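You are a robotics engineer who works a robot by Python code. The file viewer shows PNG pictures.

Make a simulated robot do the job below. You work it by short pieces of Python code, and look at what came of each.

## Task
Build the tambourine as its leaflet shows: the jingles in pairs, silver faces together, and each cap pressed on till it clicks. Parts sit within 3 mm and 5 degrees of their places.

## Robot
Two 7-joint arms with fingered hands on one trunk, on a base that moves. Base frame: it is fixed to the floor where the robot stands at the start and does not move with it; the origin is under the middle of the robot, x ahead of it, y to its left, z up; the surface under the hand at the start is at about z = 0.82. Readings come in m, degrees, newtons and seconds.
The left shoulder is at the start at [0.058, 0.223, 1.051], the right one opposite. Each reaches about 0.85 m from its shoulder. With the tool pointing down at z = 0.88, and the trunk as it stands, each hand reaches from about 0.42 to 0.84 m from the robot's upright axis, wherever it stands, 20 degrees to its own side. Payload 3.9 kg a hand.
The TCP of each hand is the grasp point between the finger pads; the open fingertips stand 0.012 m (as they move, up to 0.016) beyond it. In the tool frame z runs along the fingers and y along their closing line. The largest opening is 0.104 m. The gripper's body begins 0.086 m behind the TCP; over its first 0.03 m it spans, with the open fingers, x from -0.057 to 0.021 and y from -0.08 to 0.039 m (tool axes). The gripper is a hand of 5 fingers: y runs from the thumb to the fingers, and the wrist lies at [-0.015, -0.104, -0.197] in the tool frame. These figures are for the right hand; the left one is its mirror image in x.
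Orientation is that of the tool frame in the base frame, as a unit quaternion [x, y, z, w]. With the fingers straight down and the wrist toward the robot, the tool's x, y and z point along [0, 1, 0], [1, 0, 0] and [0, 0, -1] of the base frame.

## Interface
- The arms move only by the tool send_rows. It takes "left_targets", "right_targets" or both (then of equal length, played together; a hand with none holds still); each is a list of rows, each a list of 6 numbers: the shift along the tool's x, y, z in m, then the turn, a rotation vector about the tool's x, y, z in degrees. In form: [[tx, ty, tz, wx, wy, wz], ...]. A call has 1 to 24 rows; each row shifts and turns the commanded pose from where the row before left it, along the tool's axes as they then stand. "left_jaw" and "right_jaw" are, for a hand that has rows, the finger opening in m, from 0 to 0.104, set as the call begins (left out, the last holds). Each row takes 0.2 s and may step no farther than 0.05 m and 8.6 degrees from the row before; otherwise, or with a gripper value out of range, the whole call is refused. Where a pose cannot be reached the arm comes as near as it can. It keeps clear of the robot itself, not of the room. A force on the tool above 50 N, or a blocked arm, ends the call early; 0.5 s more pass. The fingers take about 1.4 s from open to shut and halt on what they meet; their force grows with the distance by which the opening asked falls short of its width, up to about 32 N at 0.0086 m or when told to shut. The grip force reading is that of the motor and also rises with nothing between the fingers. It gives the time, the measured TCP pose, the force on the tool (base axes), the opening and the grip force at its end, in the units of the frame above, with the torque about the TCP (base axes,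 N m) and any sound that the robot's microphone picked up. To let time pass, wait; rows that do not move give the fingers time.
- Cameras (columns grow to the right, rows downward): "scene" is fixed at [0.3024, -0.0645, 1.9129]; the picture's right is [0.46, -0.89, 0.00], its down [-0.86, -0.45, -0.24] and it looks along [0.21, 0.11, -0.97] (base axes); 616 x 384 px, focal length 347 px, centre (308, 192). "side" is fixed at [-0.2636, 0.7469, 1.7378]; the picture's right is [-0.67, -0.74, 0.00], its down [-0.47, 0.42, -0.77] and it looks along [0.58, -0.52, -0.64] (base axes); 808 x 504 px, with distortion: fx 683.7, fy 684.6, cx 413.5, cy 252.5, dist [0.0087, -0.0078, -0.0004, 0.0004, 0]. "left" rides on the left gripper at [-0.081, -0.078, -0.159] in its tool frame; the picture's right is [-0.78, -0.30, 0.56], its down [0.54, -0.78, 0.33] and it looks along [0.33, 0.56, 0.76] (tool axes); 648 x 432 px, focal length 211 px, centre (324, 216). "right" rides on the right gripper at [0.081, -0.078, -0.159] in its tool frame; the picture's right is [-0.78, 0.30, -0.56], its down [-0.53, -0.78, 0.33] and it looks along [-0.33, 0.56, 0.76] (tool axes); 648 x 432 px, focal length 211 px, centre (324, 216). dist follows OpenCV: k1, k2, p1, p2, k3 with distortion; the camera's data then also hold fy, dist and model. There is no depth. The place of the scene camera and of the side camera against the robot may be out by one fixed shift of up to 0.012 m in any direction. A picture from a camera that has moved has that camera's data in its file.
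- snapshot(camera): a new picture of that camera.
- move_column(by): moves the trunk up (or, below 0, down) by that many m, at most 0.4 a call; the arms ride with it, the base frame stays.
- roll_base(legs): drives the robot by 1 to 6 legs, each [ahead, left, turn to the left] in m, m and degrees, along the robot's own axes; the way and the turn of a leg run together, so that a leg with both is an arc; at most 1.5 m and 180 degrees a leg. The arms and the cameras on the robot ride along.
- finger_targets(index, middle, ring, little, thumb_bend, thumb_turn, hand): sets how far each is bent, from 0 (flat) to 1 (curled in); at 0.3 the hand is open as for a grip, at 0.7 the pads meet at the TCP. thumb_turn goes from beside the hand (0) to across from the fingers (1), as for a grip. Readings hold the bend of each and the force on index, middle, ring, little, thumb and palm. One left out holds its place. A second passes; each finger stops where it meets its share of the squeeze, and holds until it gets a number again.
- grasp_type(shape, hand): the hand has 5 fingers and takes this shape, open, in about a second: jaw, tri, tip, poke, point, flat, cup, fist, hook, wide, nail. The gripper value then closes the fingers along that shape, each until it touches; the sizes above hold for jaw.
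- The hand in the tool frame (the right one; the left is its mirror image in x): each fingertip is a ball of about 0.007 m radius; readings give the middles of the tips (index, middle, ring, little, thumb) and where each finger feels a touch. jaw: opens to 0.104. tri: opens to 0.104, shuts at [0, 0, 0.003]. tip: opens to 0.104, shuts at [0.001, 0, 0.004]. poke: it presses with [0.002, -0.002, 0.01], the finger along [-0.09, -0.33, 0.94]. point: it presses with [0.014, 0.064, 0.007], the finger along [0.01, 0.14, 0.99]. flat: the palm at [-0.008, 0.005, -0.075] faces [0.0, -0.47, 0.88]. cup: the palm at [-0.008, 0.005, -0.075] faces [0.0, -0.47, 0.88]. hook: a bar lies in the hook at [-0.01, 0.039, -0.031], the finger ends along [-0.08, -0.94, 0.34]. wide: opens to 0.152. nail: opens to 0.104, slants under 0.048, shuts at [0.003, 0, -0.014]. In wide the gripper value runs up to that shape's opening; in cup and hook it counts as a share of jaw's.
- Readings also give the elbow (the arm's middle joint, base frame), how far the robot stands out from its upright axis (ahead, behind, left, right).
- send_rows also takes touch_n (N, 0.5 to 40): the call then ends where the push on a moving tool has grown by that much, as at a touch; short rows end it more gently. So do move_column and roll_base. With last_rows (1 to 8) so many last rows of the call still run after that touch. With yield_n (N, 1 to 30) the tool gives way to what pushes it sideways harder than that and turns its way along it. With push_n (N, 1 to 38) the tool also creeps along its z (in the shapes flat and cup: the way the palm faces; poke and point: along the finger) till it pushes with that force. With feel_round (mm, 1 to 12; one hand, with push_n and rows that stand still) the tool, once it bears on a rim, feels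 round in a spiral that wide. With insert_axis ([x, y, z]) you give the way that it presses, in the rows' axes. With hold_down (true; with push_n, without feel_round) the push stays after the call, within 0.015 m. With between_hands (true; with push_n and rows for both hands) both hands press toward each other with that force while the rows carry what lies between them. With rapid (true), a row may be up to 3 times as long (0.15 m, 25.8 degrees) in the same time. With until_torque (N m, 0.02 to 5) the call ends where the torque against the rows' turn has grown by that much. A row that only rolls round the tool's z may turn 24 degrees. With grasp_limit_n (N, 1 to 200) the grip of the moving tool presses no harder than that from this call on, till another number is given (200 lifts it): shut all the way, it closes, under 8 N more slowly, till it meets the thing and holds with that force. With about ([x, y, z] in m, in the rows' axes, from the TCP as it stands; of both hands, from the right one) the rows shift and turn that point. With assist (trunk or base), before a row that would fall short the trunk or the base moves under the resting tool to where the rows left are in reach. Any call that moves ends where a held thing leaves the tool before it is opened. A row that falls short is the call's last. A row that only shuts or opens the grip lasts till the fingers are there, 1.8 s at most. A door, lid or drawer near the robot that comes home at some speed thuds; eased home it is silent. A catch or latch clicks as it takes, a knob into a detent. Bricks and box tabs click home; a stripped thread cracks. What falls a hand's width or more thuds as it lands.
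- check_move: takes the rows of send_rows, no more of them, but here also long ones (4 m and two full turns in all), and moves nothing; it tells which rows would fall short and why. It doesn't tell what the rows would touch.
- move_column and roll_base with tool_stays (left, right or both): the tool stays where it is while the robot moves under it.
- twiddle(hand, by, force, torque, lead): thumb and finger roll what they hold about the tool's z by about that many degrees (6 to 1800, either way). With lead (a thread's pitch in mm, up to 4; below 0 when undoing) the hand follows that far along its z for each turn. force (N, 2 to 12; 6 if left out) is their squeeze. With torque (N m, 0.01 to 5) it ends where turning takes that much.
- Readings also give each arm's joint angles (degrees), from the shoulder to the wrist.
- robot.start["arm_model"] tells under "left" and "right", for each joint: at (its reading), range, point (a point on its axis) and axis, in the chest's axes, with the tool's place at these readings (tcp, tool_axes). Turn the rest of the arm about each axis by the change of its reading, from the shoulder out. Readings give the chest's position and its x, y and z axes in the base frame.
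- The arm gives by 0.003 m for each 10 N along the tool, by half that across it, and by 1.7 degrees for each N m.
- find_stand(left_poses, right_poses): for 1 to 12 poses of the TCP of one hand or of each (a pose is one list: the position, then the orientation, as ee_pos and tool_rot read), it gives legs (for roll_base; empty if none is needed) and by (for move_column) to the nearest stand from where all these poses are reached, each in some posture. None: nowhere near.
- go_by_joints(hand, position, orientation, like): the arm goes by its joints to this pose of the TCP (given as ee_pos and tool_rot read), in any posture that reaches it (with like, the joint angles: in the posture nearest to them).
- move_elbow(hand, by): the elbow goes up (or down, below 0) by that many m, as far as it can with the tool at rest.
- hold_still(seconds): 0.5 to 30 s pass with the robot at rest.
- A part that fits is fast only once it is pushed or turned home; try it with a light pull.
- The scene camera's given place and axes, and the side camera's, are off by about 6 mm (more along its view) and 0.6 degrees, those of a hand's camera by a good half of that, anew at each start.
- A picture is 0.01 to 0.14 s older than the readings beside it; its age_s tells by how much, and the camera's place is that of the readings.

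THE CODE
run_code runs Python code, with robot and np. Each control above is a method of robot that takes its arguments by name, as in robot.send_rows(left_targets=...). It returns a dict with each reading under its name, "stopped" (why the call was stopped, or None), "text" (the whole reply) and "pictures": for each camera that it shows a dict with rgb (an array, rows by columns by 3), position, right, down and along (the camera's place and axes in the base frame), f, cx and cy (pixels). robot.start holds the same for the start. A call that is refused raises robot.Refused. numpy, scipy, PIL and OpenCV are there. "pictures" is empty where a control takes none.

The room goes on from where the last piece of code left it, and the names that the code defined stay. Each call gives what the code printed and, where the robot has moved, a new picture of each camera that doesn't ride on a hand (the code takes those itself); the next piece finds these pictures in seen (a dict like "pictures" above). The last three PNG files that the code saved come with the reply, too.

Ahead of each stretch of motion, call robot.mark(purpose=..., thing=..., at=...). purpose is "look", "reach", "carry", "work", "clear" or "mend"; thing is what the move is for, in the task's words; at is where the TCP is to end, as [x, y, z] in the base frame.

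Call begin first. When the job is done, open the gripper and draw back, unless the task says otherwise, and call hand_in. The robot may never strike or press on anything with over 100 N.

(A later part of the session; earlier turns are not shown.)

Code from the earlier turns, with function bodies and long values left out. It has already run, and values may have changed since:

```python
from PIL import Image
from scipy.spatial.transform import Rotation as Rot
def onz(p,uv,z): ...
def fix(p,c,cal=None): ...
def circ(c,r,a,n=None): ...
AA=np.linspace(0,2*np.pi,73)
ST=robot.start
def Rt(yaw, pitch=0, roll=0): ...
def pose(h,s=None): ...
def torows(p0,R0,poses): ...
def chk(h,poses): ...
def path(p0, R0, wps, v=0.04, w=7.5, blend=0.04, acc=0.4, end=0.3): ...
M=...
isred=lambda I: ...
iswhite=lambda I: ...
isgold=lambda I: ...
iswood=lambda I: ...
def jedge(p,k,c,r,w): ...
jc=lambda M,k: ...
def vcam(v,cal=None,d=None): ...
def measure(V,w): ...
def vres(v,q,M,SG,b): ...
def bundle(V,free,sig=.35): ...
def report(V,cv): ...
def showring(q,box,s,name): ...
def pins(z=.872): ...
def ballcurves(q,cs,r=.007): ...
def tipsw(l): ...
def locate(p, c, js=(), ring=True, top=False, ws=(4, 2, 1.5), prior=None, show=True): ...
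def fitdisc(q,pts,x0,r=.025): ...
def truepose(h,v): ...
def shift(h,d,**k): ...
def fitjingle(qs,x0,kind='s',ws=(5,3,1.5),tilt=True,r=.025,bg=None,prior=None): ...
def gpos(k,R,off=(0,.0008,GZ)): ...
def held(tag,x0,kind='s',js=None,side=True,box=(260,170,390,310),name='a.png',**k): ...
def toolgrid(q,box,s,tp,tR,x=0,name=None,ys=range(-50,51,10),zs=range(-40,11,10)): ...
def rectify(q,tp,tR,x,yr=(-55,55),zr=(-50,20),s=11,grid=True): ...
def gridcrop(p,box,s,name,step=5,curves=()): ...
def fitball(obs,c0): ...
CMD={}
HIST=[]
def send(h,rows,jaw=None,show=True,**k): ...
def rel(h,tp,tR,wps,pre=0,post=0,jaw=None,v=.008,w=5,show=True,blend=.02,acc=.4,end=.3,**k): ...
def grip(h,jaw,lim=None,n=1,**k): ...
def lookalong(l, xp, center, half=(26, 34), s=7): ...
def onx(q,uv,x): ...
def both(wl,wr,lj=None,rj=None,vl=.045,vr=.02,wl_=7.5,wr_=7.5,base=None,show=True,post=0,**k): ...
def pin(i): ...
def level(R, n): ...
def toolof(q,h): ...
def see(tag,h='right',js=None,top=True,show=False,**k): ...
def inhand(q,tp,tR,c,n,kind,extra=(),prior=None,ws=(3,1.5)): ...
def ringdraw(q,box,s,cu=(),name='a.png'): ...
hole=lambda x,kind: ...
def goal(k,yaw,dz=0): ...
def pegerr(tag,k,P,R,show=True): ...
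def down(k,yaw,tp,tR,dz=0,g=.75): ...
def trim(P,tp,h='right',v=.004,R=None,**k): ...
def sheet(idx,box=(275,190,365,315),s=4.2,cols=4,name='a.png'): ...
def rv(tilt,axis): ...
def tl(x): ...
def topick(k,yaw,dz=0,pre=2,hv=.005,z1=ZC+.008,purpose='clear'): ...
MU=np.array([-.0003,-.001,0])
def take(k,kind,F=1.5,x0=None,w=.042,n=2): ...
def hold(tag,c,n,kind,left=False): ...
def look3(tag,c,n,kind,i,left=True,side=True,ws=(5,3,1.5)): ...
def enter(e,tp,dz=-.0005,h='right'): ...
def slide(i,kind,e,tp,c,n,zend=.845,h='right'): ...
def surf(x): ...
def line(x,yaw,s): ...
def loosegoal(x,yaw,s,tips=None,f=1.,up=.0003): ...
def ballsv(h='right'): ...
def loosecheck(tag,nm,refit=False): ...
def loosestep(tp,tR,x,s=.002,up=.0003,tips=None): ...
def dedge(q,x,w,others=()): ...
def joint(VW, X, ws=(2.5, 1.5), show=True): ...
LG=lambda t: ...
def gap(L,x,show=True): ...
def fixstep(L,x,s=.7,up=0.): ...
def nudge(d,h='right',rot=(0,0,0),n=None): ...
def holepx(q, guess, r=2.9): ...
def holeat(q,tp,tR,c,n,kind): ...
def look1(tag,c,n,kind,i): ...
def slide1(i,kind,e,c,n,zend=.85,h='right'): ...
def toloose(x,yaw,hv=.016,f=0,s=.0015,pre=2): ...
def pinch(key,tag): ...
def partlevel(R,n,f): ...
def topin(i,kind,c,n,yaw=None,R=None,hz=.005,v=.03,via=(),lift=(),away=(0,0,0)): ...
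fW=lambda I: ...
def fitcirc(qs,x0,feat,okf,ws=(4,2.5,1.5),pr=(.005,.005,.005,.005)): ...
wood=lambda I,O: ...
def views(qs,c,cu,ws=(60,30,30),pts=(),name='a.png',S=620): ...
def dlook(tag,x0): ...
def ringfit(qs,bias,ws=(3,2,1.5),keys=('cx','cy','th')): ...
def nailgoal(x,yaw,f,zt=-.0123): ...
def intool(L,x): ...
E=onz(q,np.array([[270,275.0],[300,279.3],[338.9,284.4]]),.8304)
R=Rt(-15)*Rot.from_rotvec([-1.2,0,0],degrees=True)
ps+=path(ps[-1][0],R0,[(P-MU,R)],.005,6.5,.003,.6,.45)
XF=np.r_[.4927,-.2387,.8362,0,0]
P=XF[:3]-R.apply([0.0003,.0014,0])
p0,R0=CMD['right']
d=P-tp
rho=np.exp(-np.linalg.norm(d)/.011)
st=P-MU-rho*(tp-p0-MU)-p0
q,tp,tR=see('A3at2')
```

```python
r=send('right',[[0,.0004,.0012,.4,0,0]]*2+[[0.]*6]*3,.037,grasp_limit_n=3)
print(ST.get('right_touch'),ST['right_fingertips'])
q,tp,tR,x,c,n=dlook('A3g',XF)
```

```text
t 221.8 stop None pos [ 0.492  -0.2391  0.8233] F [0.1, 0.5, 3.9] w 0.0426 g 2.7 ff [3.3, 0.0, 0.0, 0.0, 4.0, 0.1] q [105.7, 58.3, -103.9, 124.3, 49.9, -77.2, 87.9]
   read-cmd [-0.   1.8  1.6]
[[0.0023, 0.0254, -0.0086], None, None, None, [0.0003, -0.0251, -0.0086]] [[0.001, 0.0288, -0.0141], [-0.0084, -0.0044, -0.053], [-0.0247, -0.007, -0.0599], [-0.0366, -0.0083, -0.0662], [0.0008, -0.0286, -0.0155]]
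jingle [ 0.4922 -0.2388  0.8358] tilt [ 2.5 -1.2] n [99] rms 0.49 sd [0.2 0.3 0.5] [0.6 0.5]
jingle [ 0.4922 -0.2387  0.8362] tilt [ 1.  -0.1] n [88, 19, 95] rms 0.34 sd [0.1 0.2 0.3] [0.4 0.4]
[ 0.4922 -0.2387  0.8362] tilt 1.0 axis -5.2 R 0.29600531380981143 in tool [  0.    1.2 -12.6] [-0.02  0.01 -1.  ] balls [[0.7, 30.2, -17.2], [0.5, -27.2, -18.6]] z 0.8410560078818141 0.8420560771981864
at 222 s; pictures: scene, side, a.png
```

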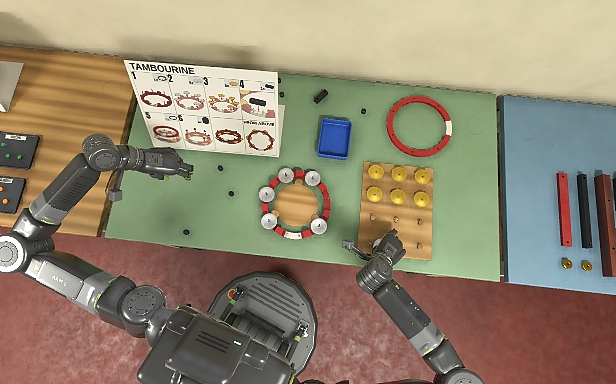

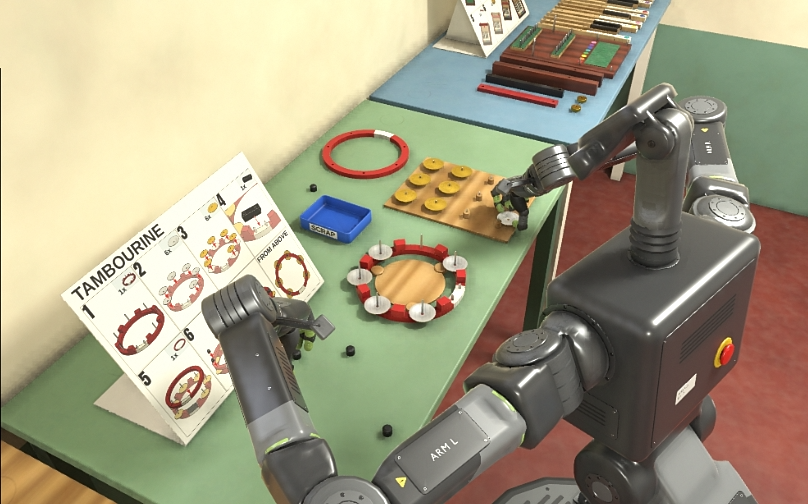

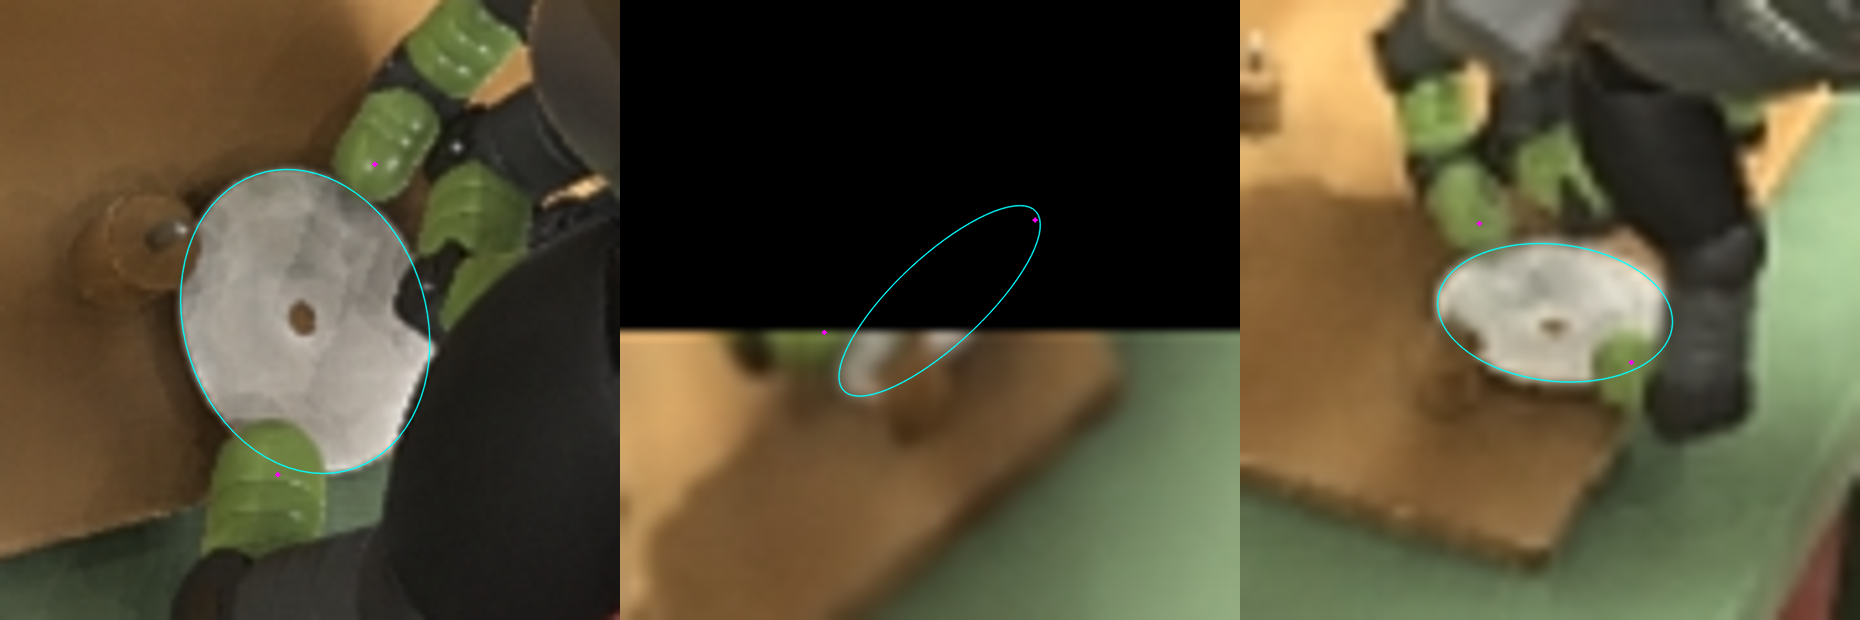

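```python
robot.mark(purpose='carry',thing='silver-up jingle onto pin 2',at=[float(v) for v in pin(2)[:2]]+[.84])
p0,R0=CMD['right']; zs=np.cumsum([.0007]*5+[.001,.0015,.0025,.003,.003,.002])
r=send('right',torows(p0,R0,[(p0+[0,0,z],R0) for z in zs]))
print(ST.get('right_touch'),ST['right_fingertips'])
q,tp,tR,x,c,n=hold('A3l',np.array([0,.0012,-.0115]),np.array([0,0,-1.]),'s')
```

```text
t 224.4 stop None pos [ 0.4935 -0.2391  0.8377] F [0.5, 0.1, -0.3] w 0.0416 g 2.9 ff [2.3, 0.0, 0.1, 0.1, 5.1, 0.1] q [107.0, 58.4, -102.6, 124.3, 52.2, -78.4, 86.6]
   read-cmd [ 1.5  1.8 -0.5]
[[-0.0025, 0.0244, -0.0076], None, None, None, [0.0015, -0.0251, -0.0084]] [[0.001, 0.0288, -0.0137], [-0.0089, -0.0042, -0.0535], [-0.0254, -0.0059, -0.06], [-0.0369, -0.0074, -0.0664], [0.0011, -0.029, -0.0144]]
jingle [ 0.4931 -0.2387  0.8484] tilt [ 4.9 -1.4] n [96, 98] rms 0.27 sd [0.2 0.2 0.3] [0.3 0.4]
in tool [ -0.2   0.7 -11. ] [-0.091  0.003 -0.996] tilt 5.1 axis -15.7 vis-cmd [ 0.5  2.5 -0.8]
at 224 s; pictures: scene, side, a.png, b.png
```

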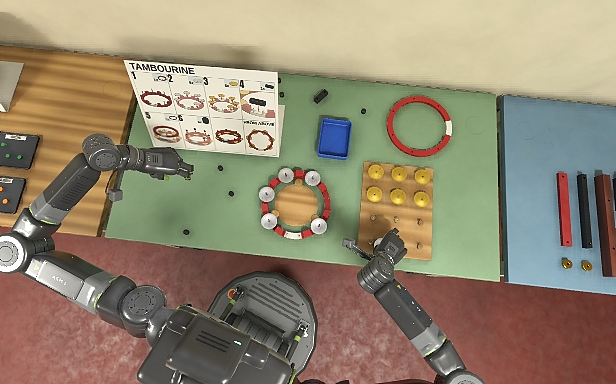

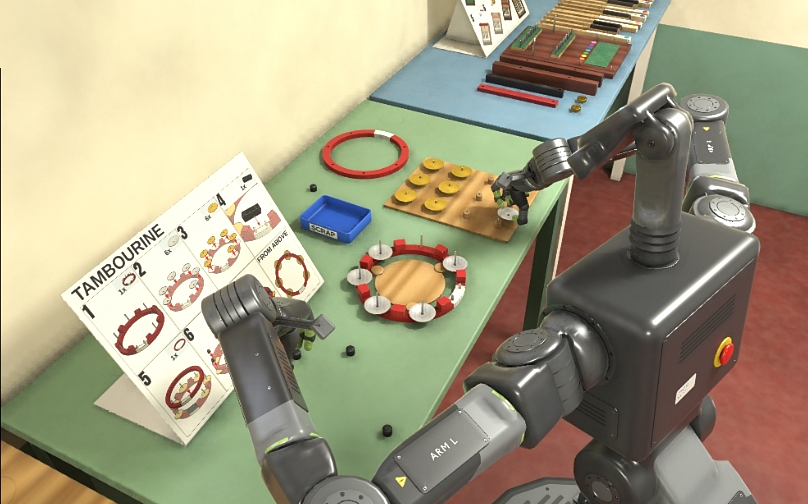

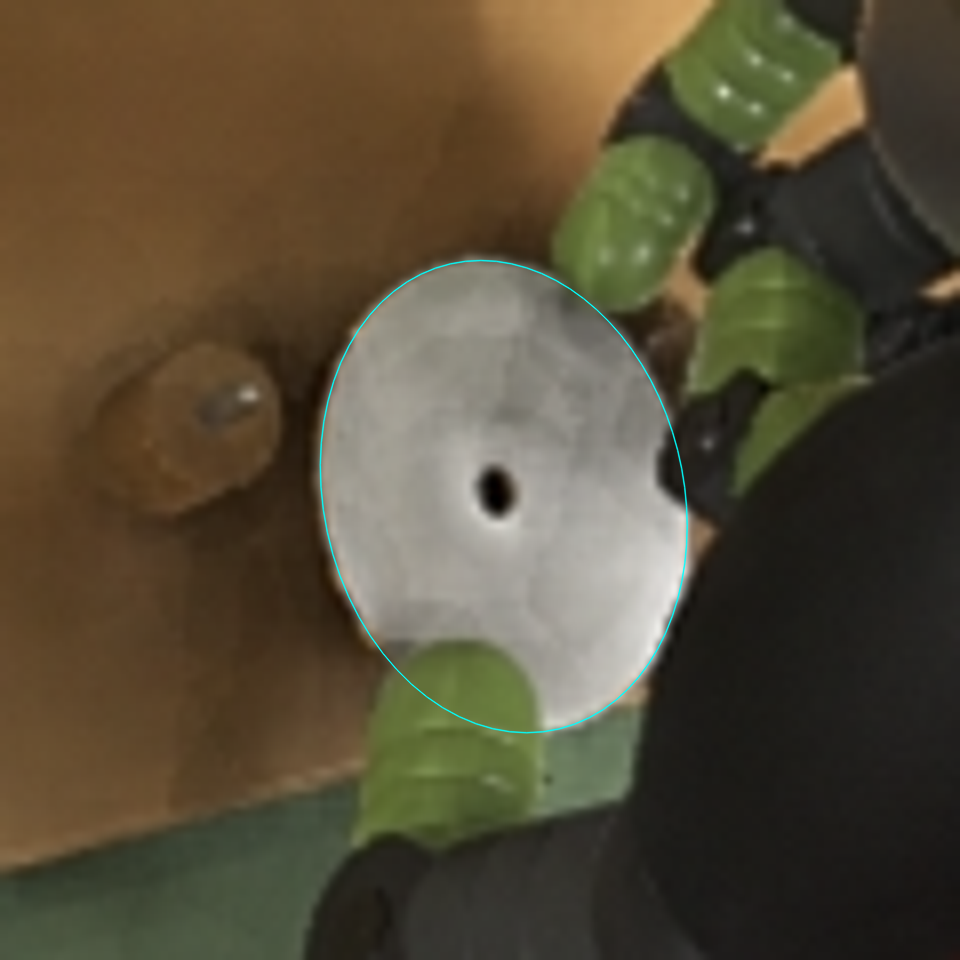

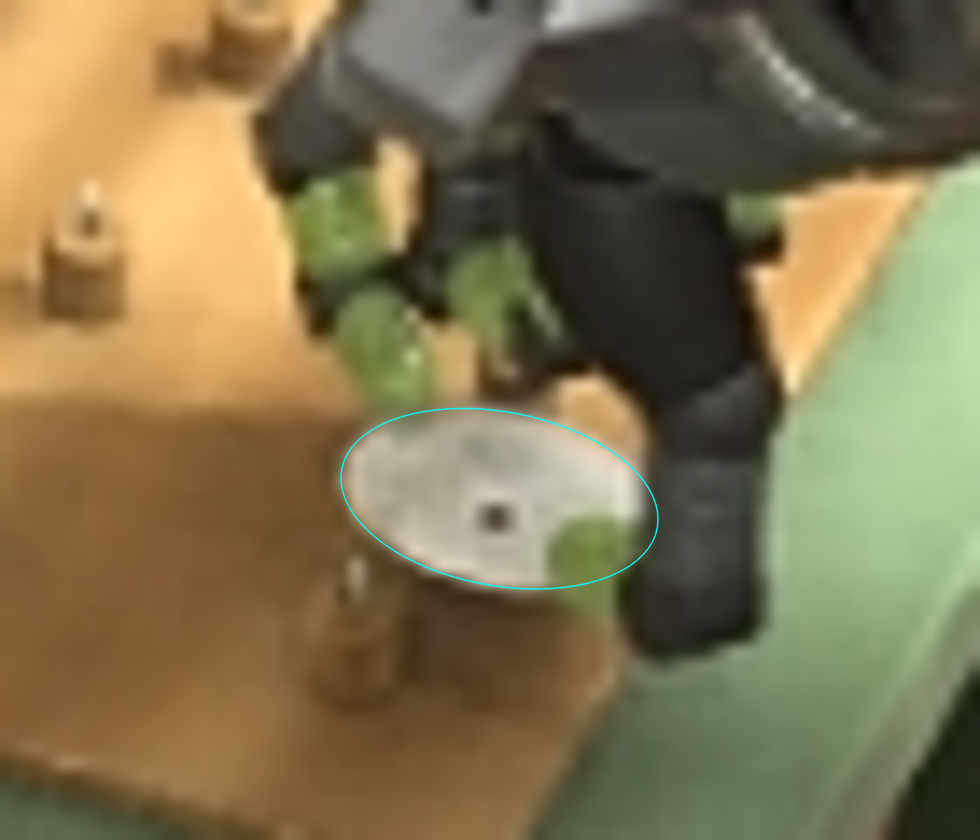

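```python
p0,R0=CMD['right']; R=Rt(-24,.4); hc=c+n*(-.004); hov=pin(2)+[0,0,.005]-R.apply(hc)-MU
d=np.r_[hov[:2]-p0[:2],0]; d/=np.linalg.norm(d)
ps=path(p0,R0,[(p0+[0,0,.02],R0),(np.r_[p0[:2]+d[:2]*.05,.879],R0),(np.r_[hov[:2],.879],R),(hov,R)],.028,6,.02,.25,.15); print(len(ps),hov)
r=send('right',torows(p0,R0,ps))
q,tp,tR,x,e,c,n=look3('p2a2',c,n,'s',2)
```

```text
14 [ 0.5462 -0.025   0.87  ]
t 227.5 stop None pos [ 0.5485 -0.0223  0.8693] F [0.0, -0.5, -1.4] w 0.0416 g 3.0 ff [2.3, 0.1, 0.0, 0.1, 5.1, 0.0] q [107.3, 15.2, -97.1, 96.9, 60.5, -94.3, 105.6]
   read-cmd [ 2.3  2.7 -0.7]
jingle [ 0.5485 -0.0241  0.8796] tilt [ 4.3 -4.1] n [52, 26, 19] rms 0.42 sd [0.2 0.4 0.5] [0.5 0.7]
hole-pin [2.2 2.3 3.7] in tool [ -0.8   1.  -10.3] [-0.096 -0.022 -0.995] tilt 5.9 axis -43.8 vis-cmd [ 1.8  2.1 -0.6]
at 227 s; pictures: scene, side, a.png, b.png
```

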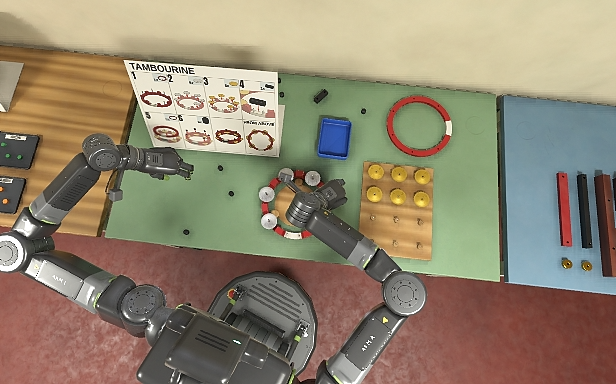

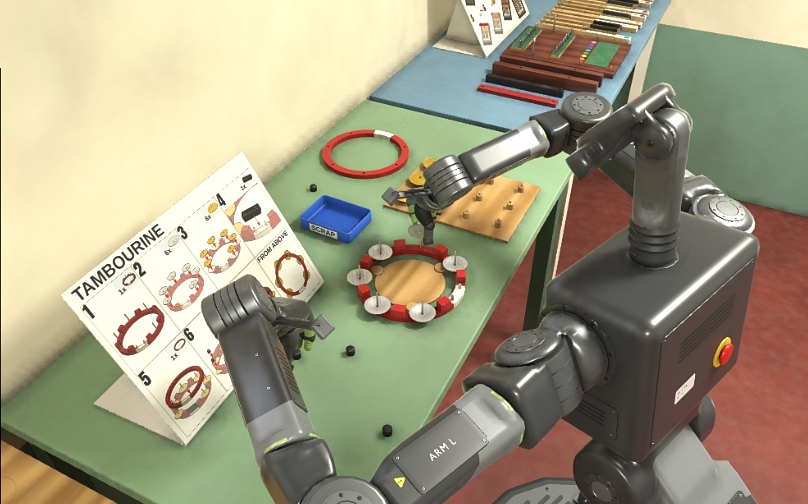

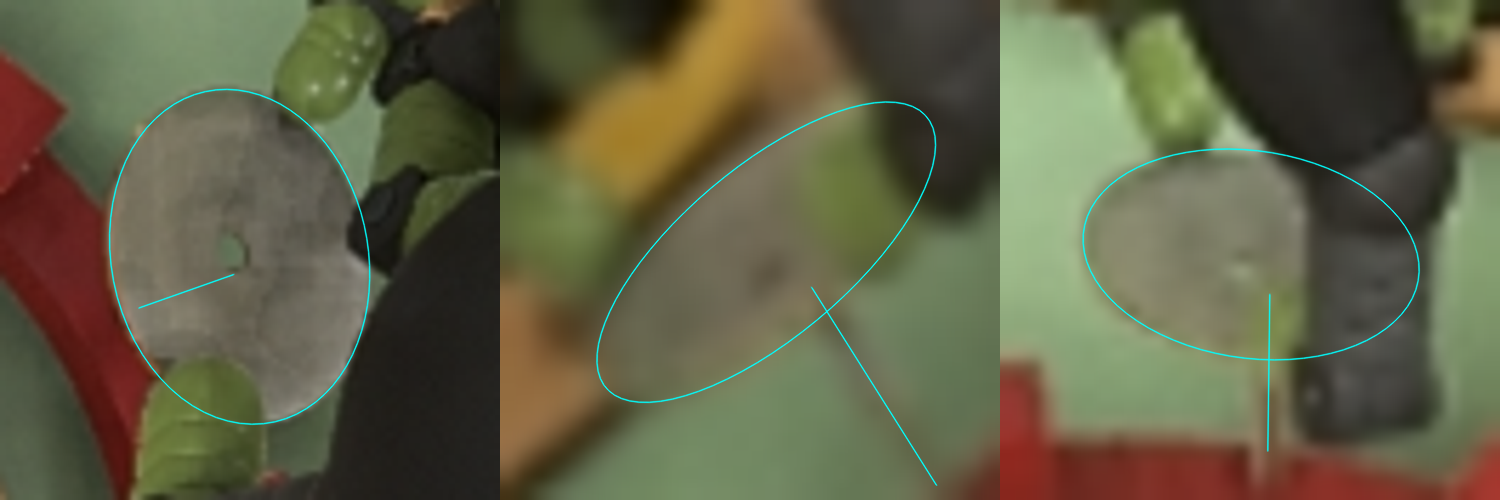

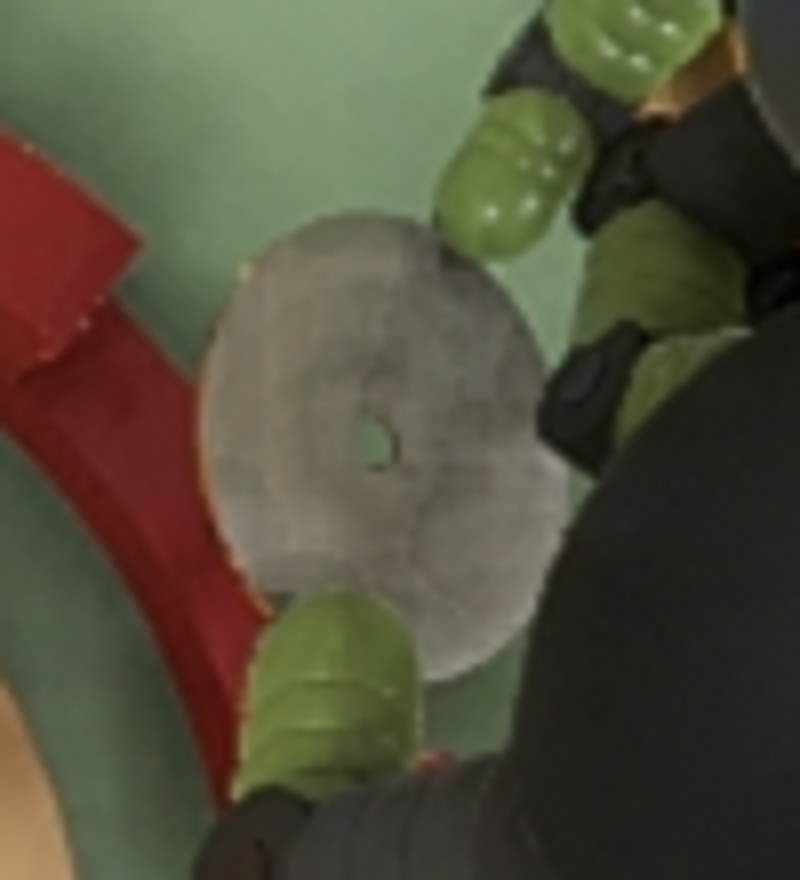

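```python
c=np.array([-.0005,.0009,-.0106]); Xh=holeat(q,tp,tR,c,n,'s'); e=Xh-pin(2); print(e*1000)
r=enter(e,tp)
q,tp,tR,e=look1('p2b2',c,n,'s',2)
```

```text
hole px [323.5418 252.494 ] guess [322.  251.6] in tool [-1.9  1.1 -6.5]
[1.6446 1.0254 3.8444]
   step [-1.  -0.1 -4.5]
t 228.5 stop None pos [ 0.548  -0.0231  0.8659] F [0.1, 0.8, 2.1] w 0.0416 g 3.2 ff [2.6, 0.1, 0.0, 0.0, 5.7, 0.1] q [106.9, 15.3, -97.2, 97.1, 60.1, -94.2, 106.0]
   read-cmd [2.8 2.1 0.4]
hole-pin [1.6 2.2 0.8] vis-cmd [2.3 1.7 0.6] [[-0.0024, 0.0243, -0.0079], None, None, None, [0.0026, -0.025, -0.0078]]
at 229 s; pictures: scene, side, a.png
```

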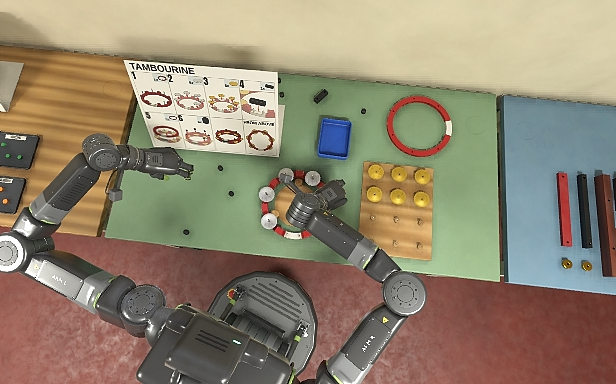

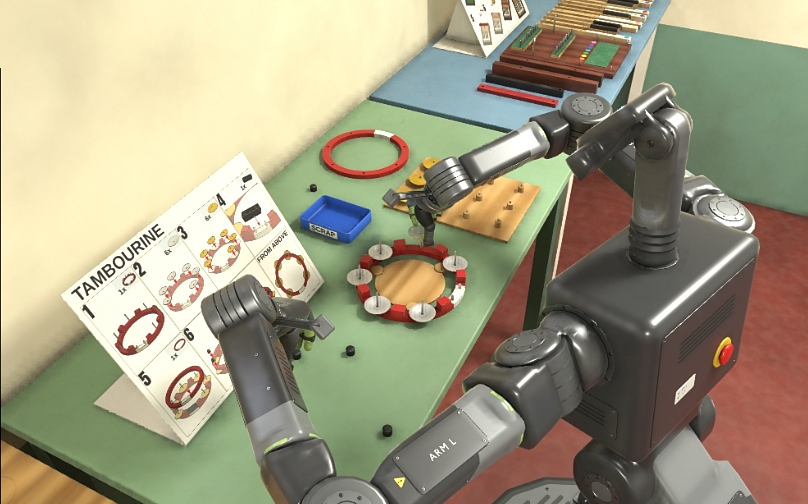

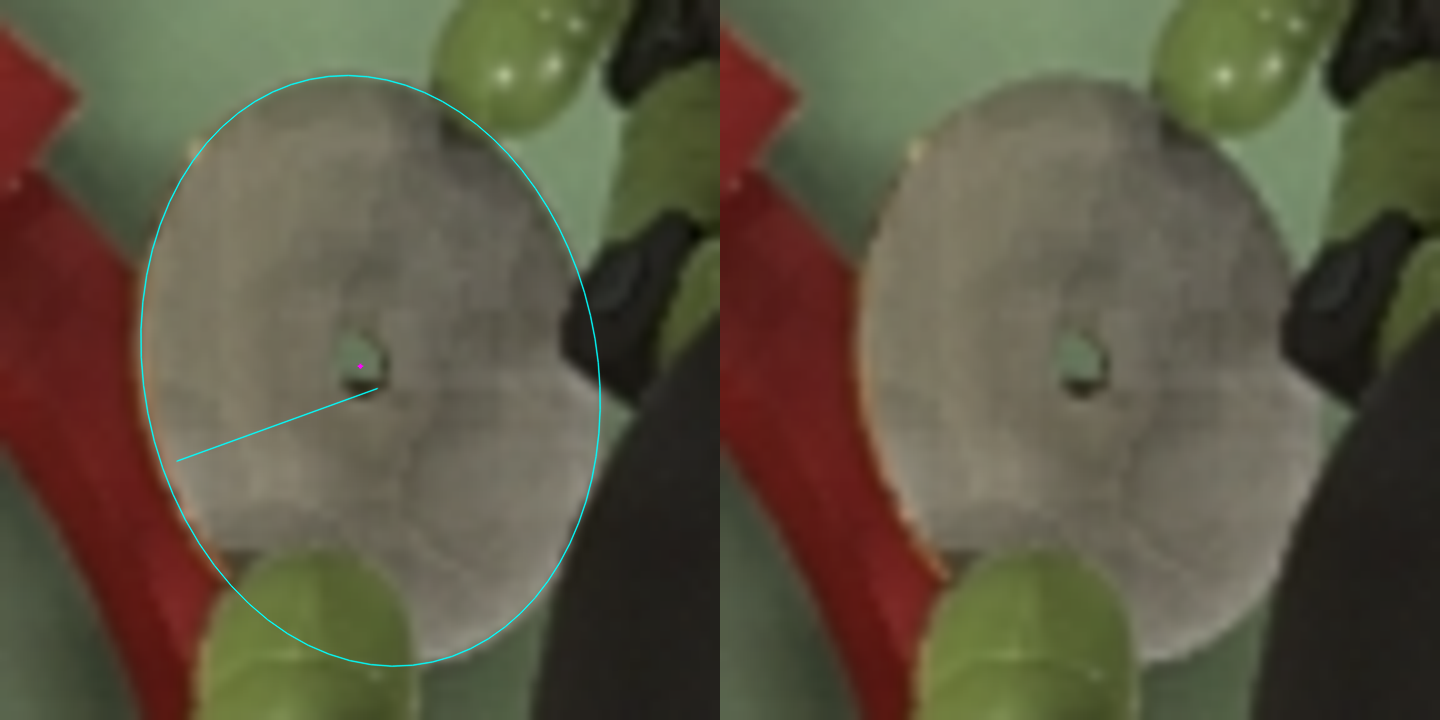

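```python
p0,R0=CMD['right']; st=np.array([-.0014,-.0018,0])
r=send('right',torows(p0,R0,[(p0+st*.4+[0,0,.0008],R0),(p0+st+[0,0,.0006],R0),(p0+st+[0,0,-.0002],R0)]))
q,tp,tR,e=look1('p2b3',c,n,'s',2)
```

```text
t 229.4 stop None pos [ 0.5457 -0.0253  0.8642] F [-0.1, 0.6, 0.5] w 0.0413 g 3.0 ff [2.7, 0.1, 0.0, 0.0, 5.6, 0.0] q [106.8, 15.6, -97.3, 97.7, 59.9, -94.3, 106.2]
   read-cmd [ 1.9  1.7 -1.1]
hole-pin [ 0.   0.4 -0.7] vis-cmd [ 2.1  1.7 -0.6] [[-0.0032, 0.0237, -0.0075], None, None, None, [0.0013, -0.0246, -0.0078]]
at 229 s; pictures: scene, side, a.png
```

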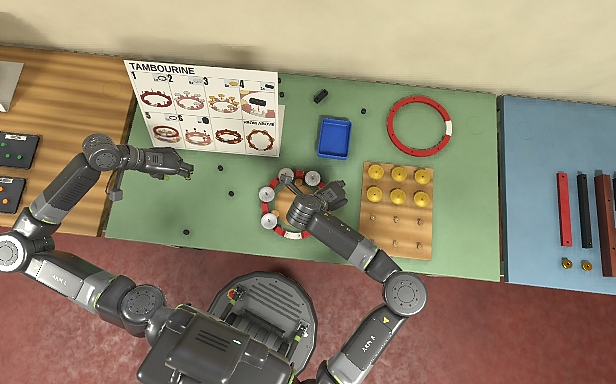

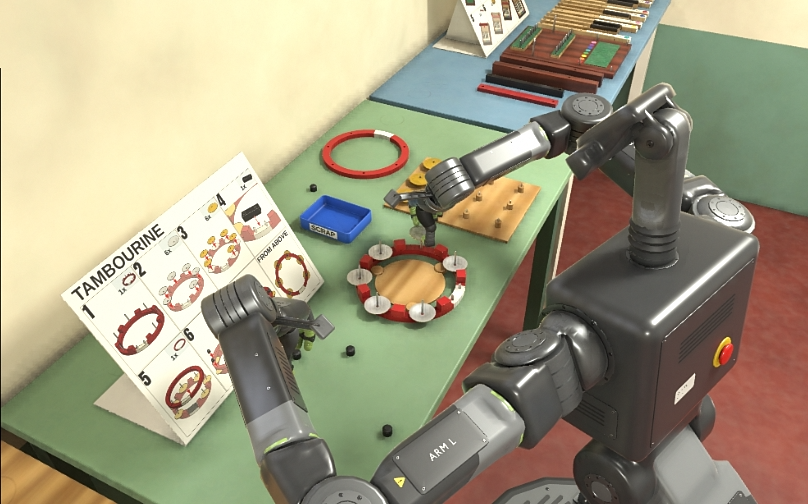

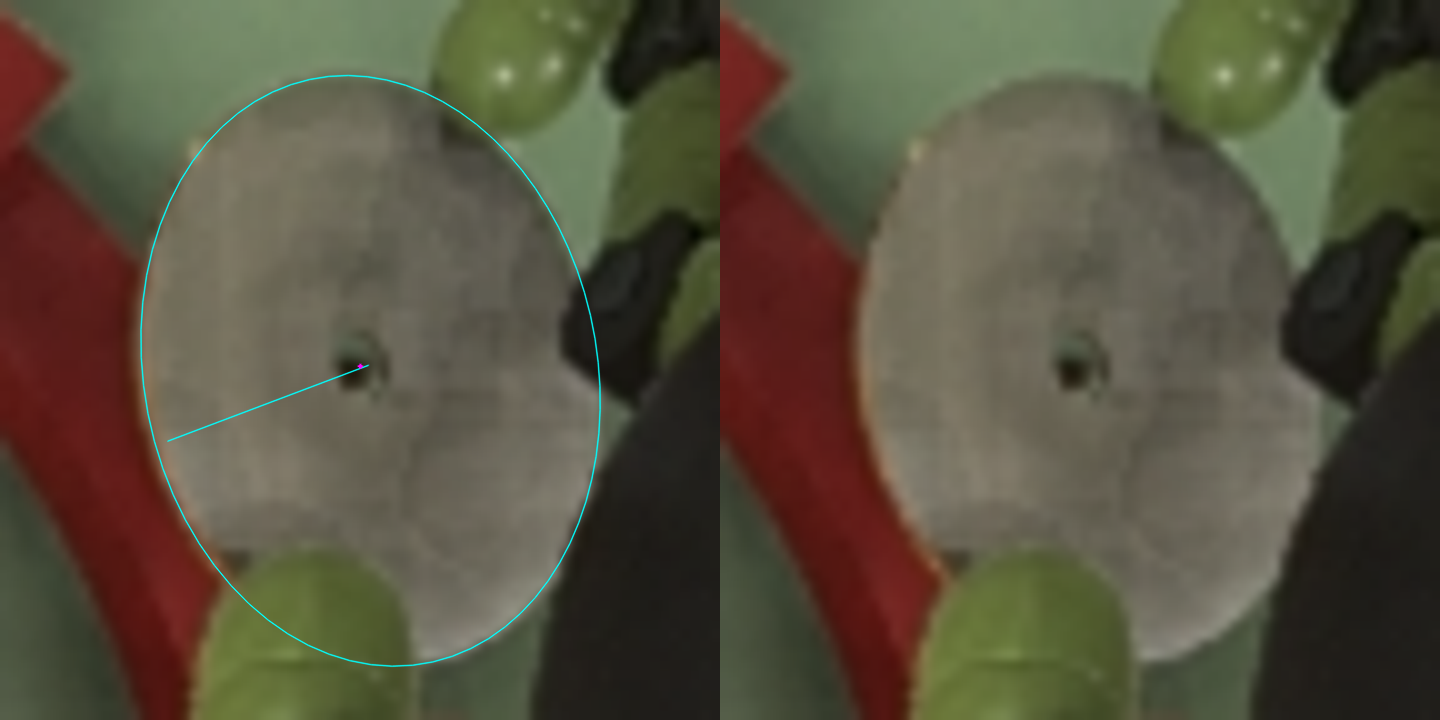

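```python
p0,R0=CMD['right']
robot.mark(purpose='carry',thing='silver-up jingle down pin 2',at=[float(p0[0]),float(p0[1]),.84])
zs=[.002,.0045,.008,.013,.018,.022,.024]; r=send('right',torows(p0,R0,[(p0+np.array([.001,.001,0])*min(1,z/.015)-[0,0,z],R0) for z in zs]))
q,tp,tR,e=look1('p2c',c,n,'s',2)
```

```text
t 231.2 stop None pos [ 0.5475 -0.0236  0.8406] F [0.1, -0.4, 0.2] w 0.0413 g 3.2 ff [2.6, 0.0, 0.0, 0.0, 6.0, 0.0] q [105.4, 15.0, -99.6, 97.3, 58.4, -92.4, 107.8]
   read-cmd [ 2.7  2.4 -0.7]
hole-pin [  1.2   1.  -24.9] vis-cmd [ 2.2  1.4 -0.8] [[-0.0026, 0.0244, -0.0078], None, None, None, [0.0017, -0.0257, -0.0076]]
at 231 s; pictures: scene, side, a.png
```

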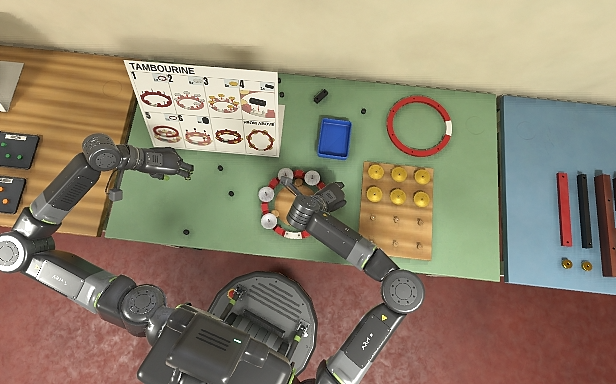

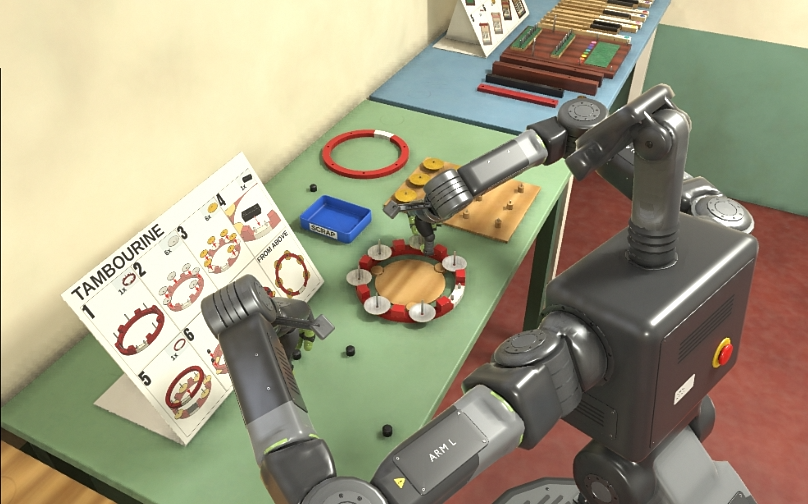

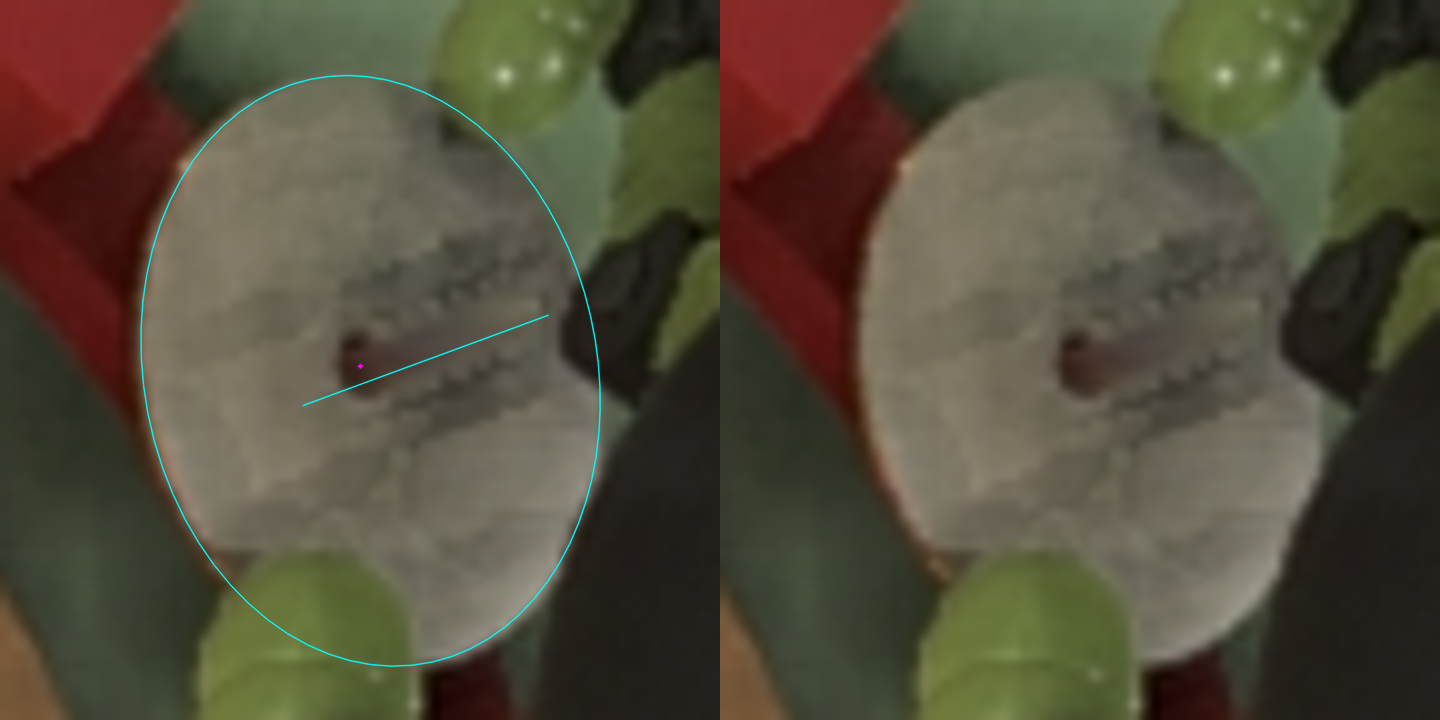

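```python
ZGT=.8438; GOFF=np.array([.0002,.0013,-.01235])
def goalN(k,yaw):
    R=Rt(yaw,1.2); return np.r_[jc(M,k)[:2],ZGT]-R.apply(GOFF),R
p0,R0=pose('right')
for k,yaws in (('g10',(-20,0)),('g02',(-20,-5,10)),('g12',(-10,10)),('g01',(0,20,42)),('g00',(30,60,75)),('g11',(30,50,66))):
    for yaw in yaws:
        P,R=goalN(k,yaw); t=chk('right',[([p0[0],p0[1],.88],R0),(P+[0,0,.04],R),(P,R)]); print(k,yaw,t.split('\n')[0][:200])
```

```text
g10 -20 every row is in reach
g10 0 every row is in reach
g02 -20 every row is in reach
g02 -5 every row is in reach
g02 10 every row is in reach
g12 -10 every row is in reach
g12 10 every row is in reach
g01 0 every row is in reach
g01 20 every row is in reach
g01 42 every row is in reach
g00 30 every row is in reach
g00 60 every row is in reach
g00 75 every row is in reach
g11 30 every row is in reach
g11 50 every row is in reach
g11 66 every row is in reach
at 231 s; pictures: scene, side
```

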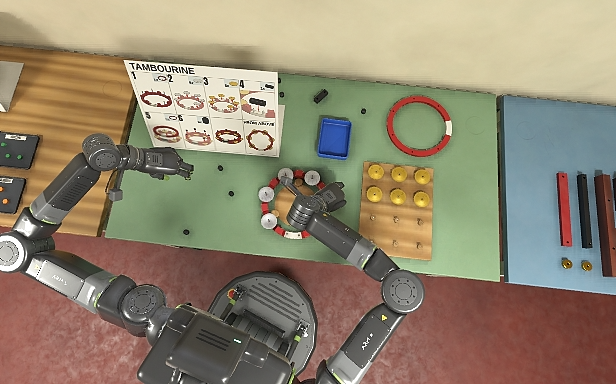

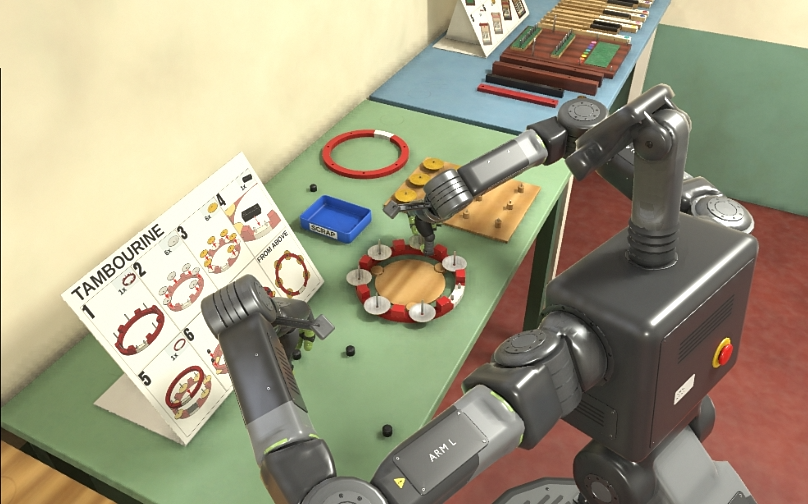

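```python
_send=send
def send(h,rows,jaw=None,show=True,**k):
    c0=CMD.get(h,pose(h)); r=_send(h,rows,jaw,show,**k)
    if r['stopped'] and 'lies on the row' in r['stopped']:
        ps=[c0]
        for w in rows: p,R=ps[-1]; ps.append((p+R.apply(w[:3]),R*Rot.from_rotvec(w[3:],degrees=True)))
        X=pose(h)[0]; best=None
        for (a,Ra),(b,Rb) in zip(ps[:-1],ps[1:]):
            if np.linalg.norm(b-a)<1e-7: continue
            t=np.clip((X-a)@(b-a)/((b-a)@(b-a)),0,1); Y=a+t*(b-a)
            if best is None or abs(Y[2]-X[2])<best[0]: best=(abs(Y[2]-X[2]),Y,Rb)
        CMD[h]=(best[1],best[2]); HIST[-1]['cmd']=CMD[h]
    return r
def learn(tp,g=.5,h='right'):
    global MU; MU=MU+g*(tp-CMD[h][0]-MU)
MU=np.array([.0018,.0016,-.0005])
def topickN(k,yaw,z1=.877,hv=.0075):
    P,R=goalN(k,yaw); p0,R0=CMD['right']
    robot.mark(purpose='clear',thing='jingle on its pin',at=[float(p0[0]),float(p0[1]),z1])
    send('right',[[0.]*6],.051,show=False)
    robot.mark(purpose='reach',thing='gold-up jingle on the rack',at=[float(v) for v in P])
    ps=path(p0,R0,[([p0[0],p0[1],z1+.004],R0),([P[0]-MU[0],P[1]-MU[1],.868],R),(P-MU+[0,0,hv],R)],.04,7.5,.012,.4,.2)
    print('rows',len(ps)); send('right',torows(p0,R0,ps),.047); return P,R
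def pegN(tag,k,P,R):
    q,tp,tR=see(tag); G=np.r_[jc(M,k)[:2],ZGT]; c=tR.inv().apply(G-tp); b=ballsv()
    x=fitjingle([q],np.r_[jc(M,k),0,0],'g',ws=(3,2,1.5),prior=np.array([.003,.003,.0003,.1,.1])); print('moved',np.round((x[:3]-jc(M,k))*1000,1))
    print('rim top in tool',np.round(c*1000,1),'tool-goal',np.round((tp-P)*1000,1),'rot',np.round((R.inv()*tR).as_rotvec(degrees=True),1),'vis-cmd',np.round((tp-CMD['right'][0])*1000,1),'balls',np.round(np.array(b)*1000,1).tolist(),ST.get('right_touch'))
    qs_=fix(robot.snapshot(camera='side')['pictures']['side'],'side')
    views([q,qs_],G,[circ(G,.025,AA)],ws=(50,30),pts=[tp+tR.apply(v) for v in b],S=750); return q,tp,tR,x
P,R=topickN('g10',-18)
q,tp,tR,x=pegN('g10a','g10',P,R); learn(tp)
Image.fromarray(q['rgb']).resize((1296,864),Image.BICUBIC).save('b.png')
```

```text
rows 9
t 234.5 stop None pos [ 0.6308 -0.1514  0.8408] F [-0.7, 0.1, -0.1] w 0.0504 g 3.1 ff [0.0, 0.0, 0.0, 0.0, 0.0, 0.0] q [104.0, 31.4, -100.0, 90.1, 55.5, -75.2, 84.2]
   read-cmd [ 1.6 -0.1  1.4]
jingle [ 0.6323 -0.15    0.8431] tilt [-0.8 -0. ] n [102] rms 0.18 sd [0.1 0.2 0.3] [0.4 0.5]
moved [ 0.3 -0.1 -0.2]
rim top in tool [ 0.7  1.5 -4.4] tool-goal [-0.5 -0.3  8. ] rot [-0.1  0.4  0.2] vis-cmd [ 1.3  1.3 -0. ] balls [[1.0, 31.2, -15.3], [-1.2, -28.4, -16.4]] None
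at 235 s; pictures: scene, side, a.png, b.png
```

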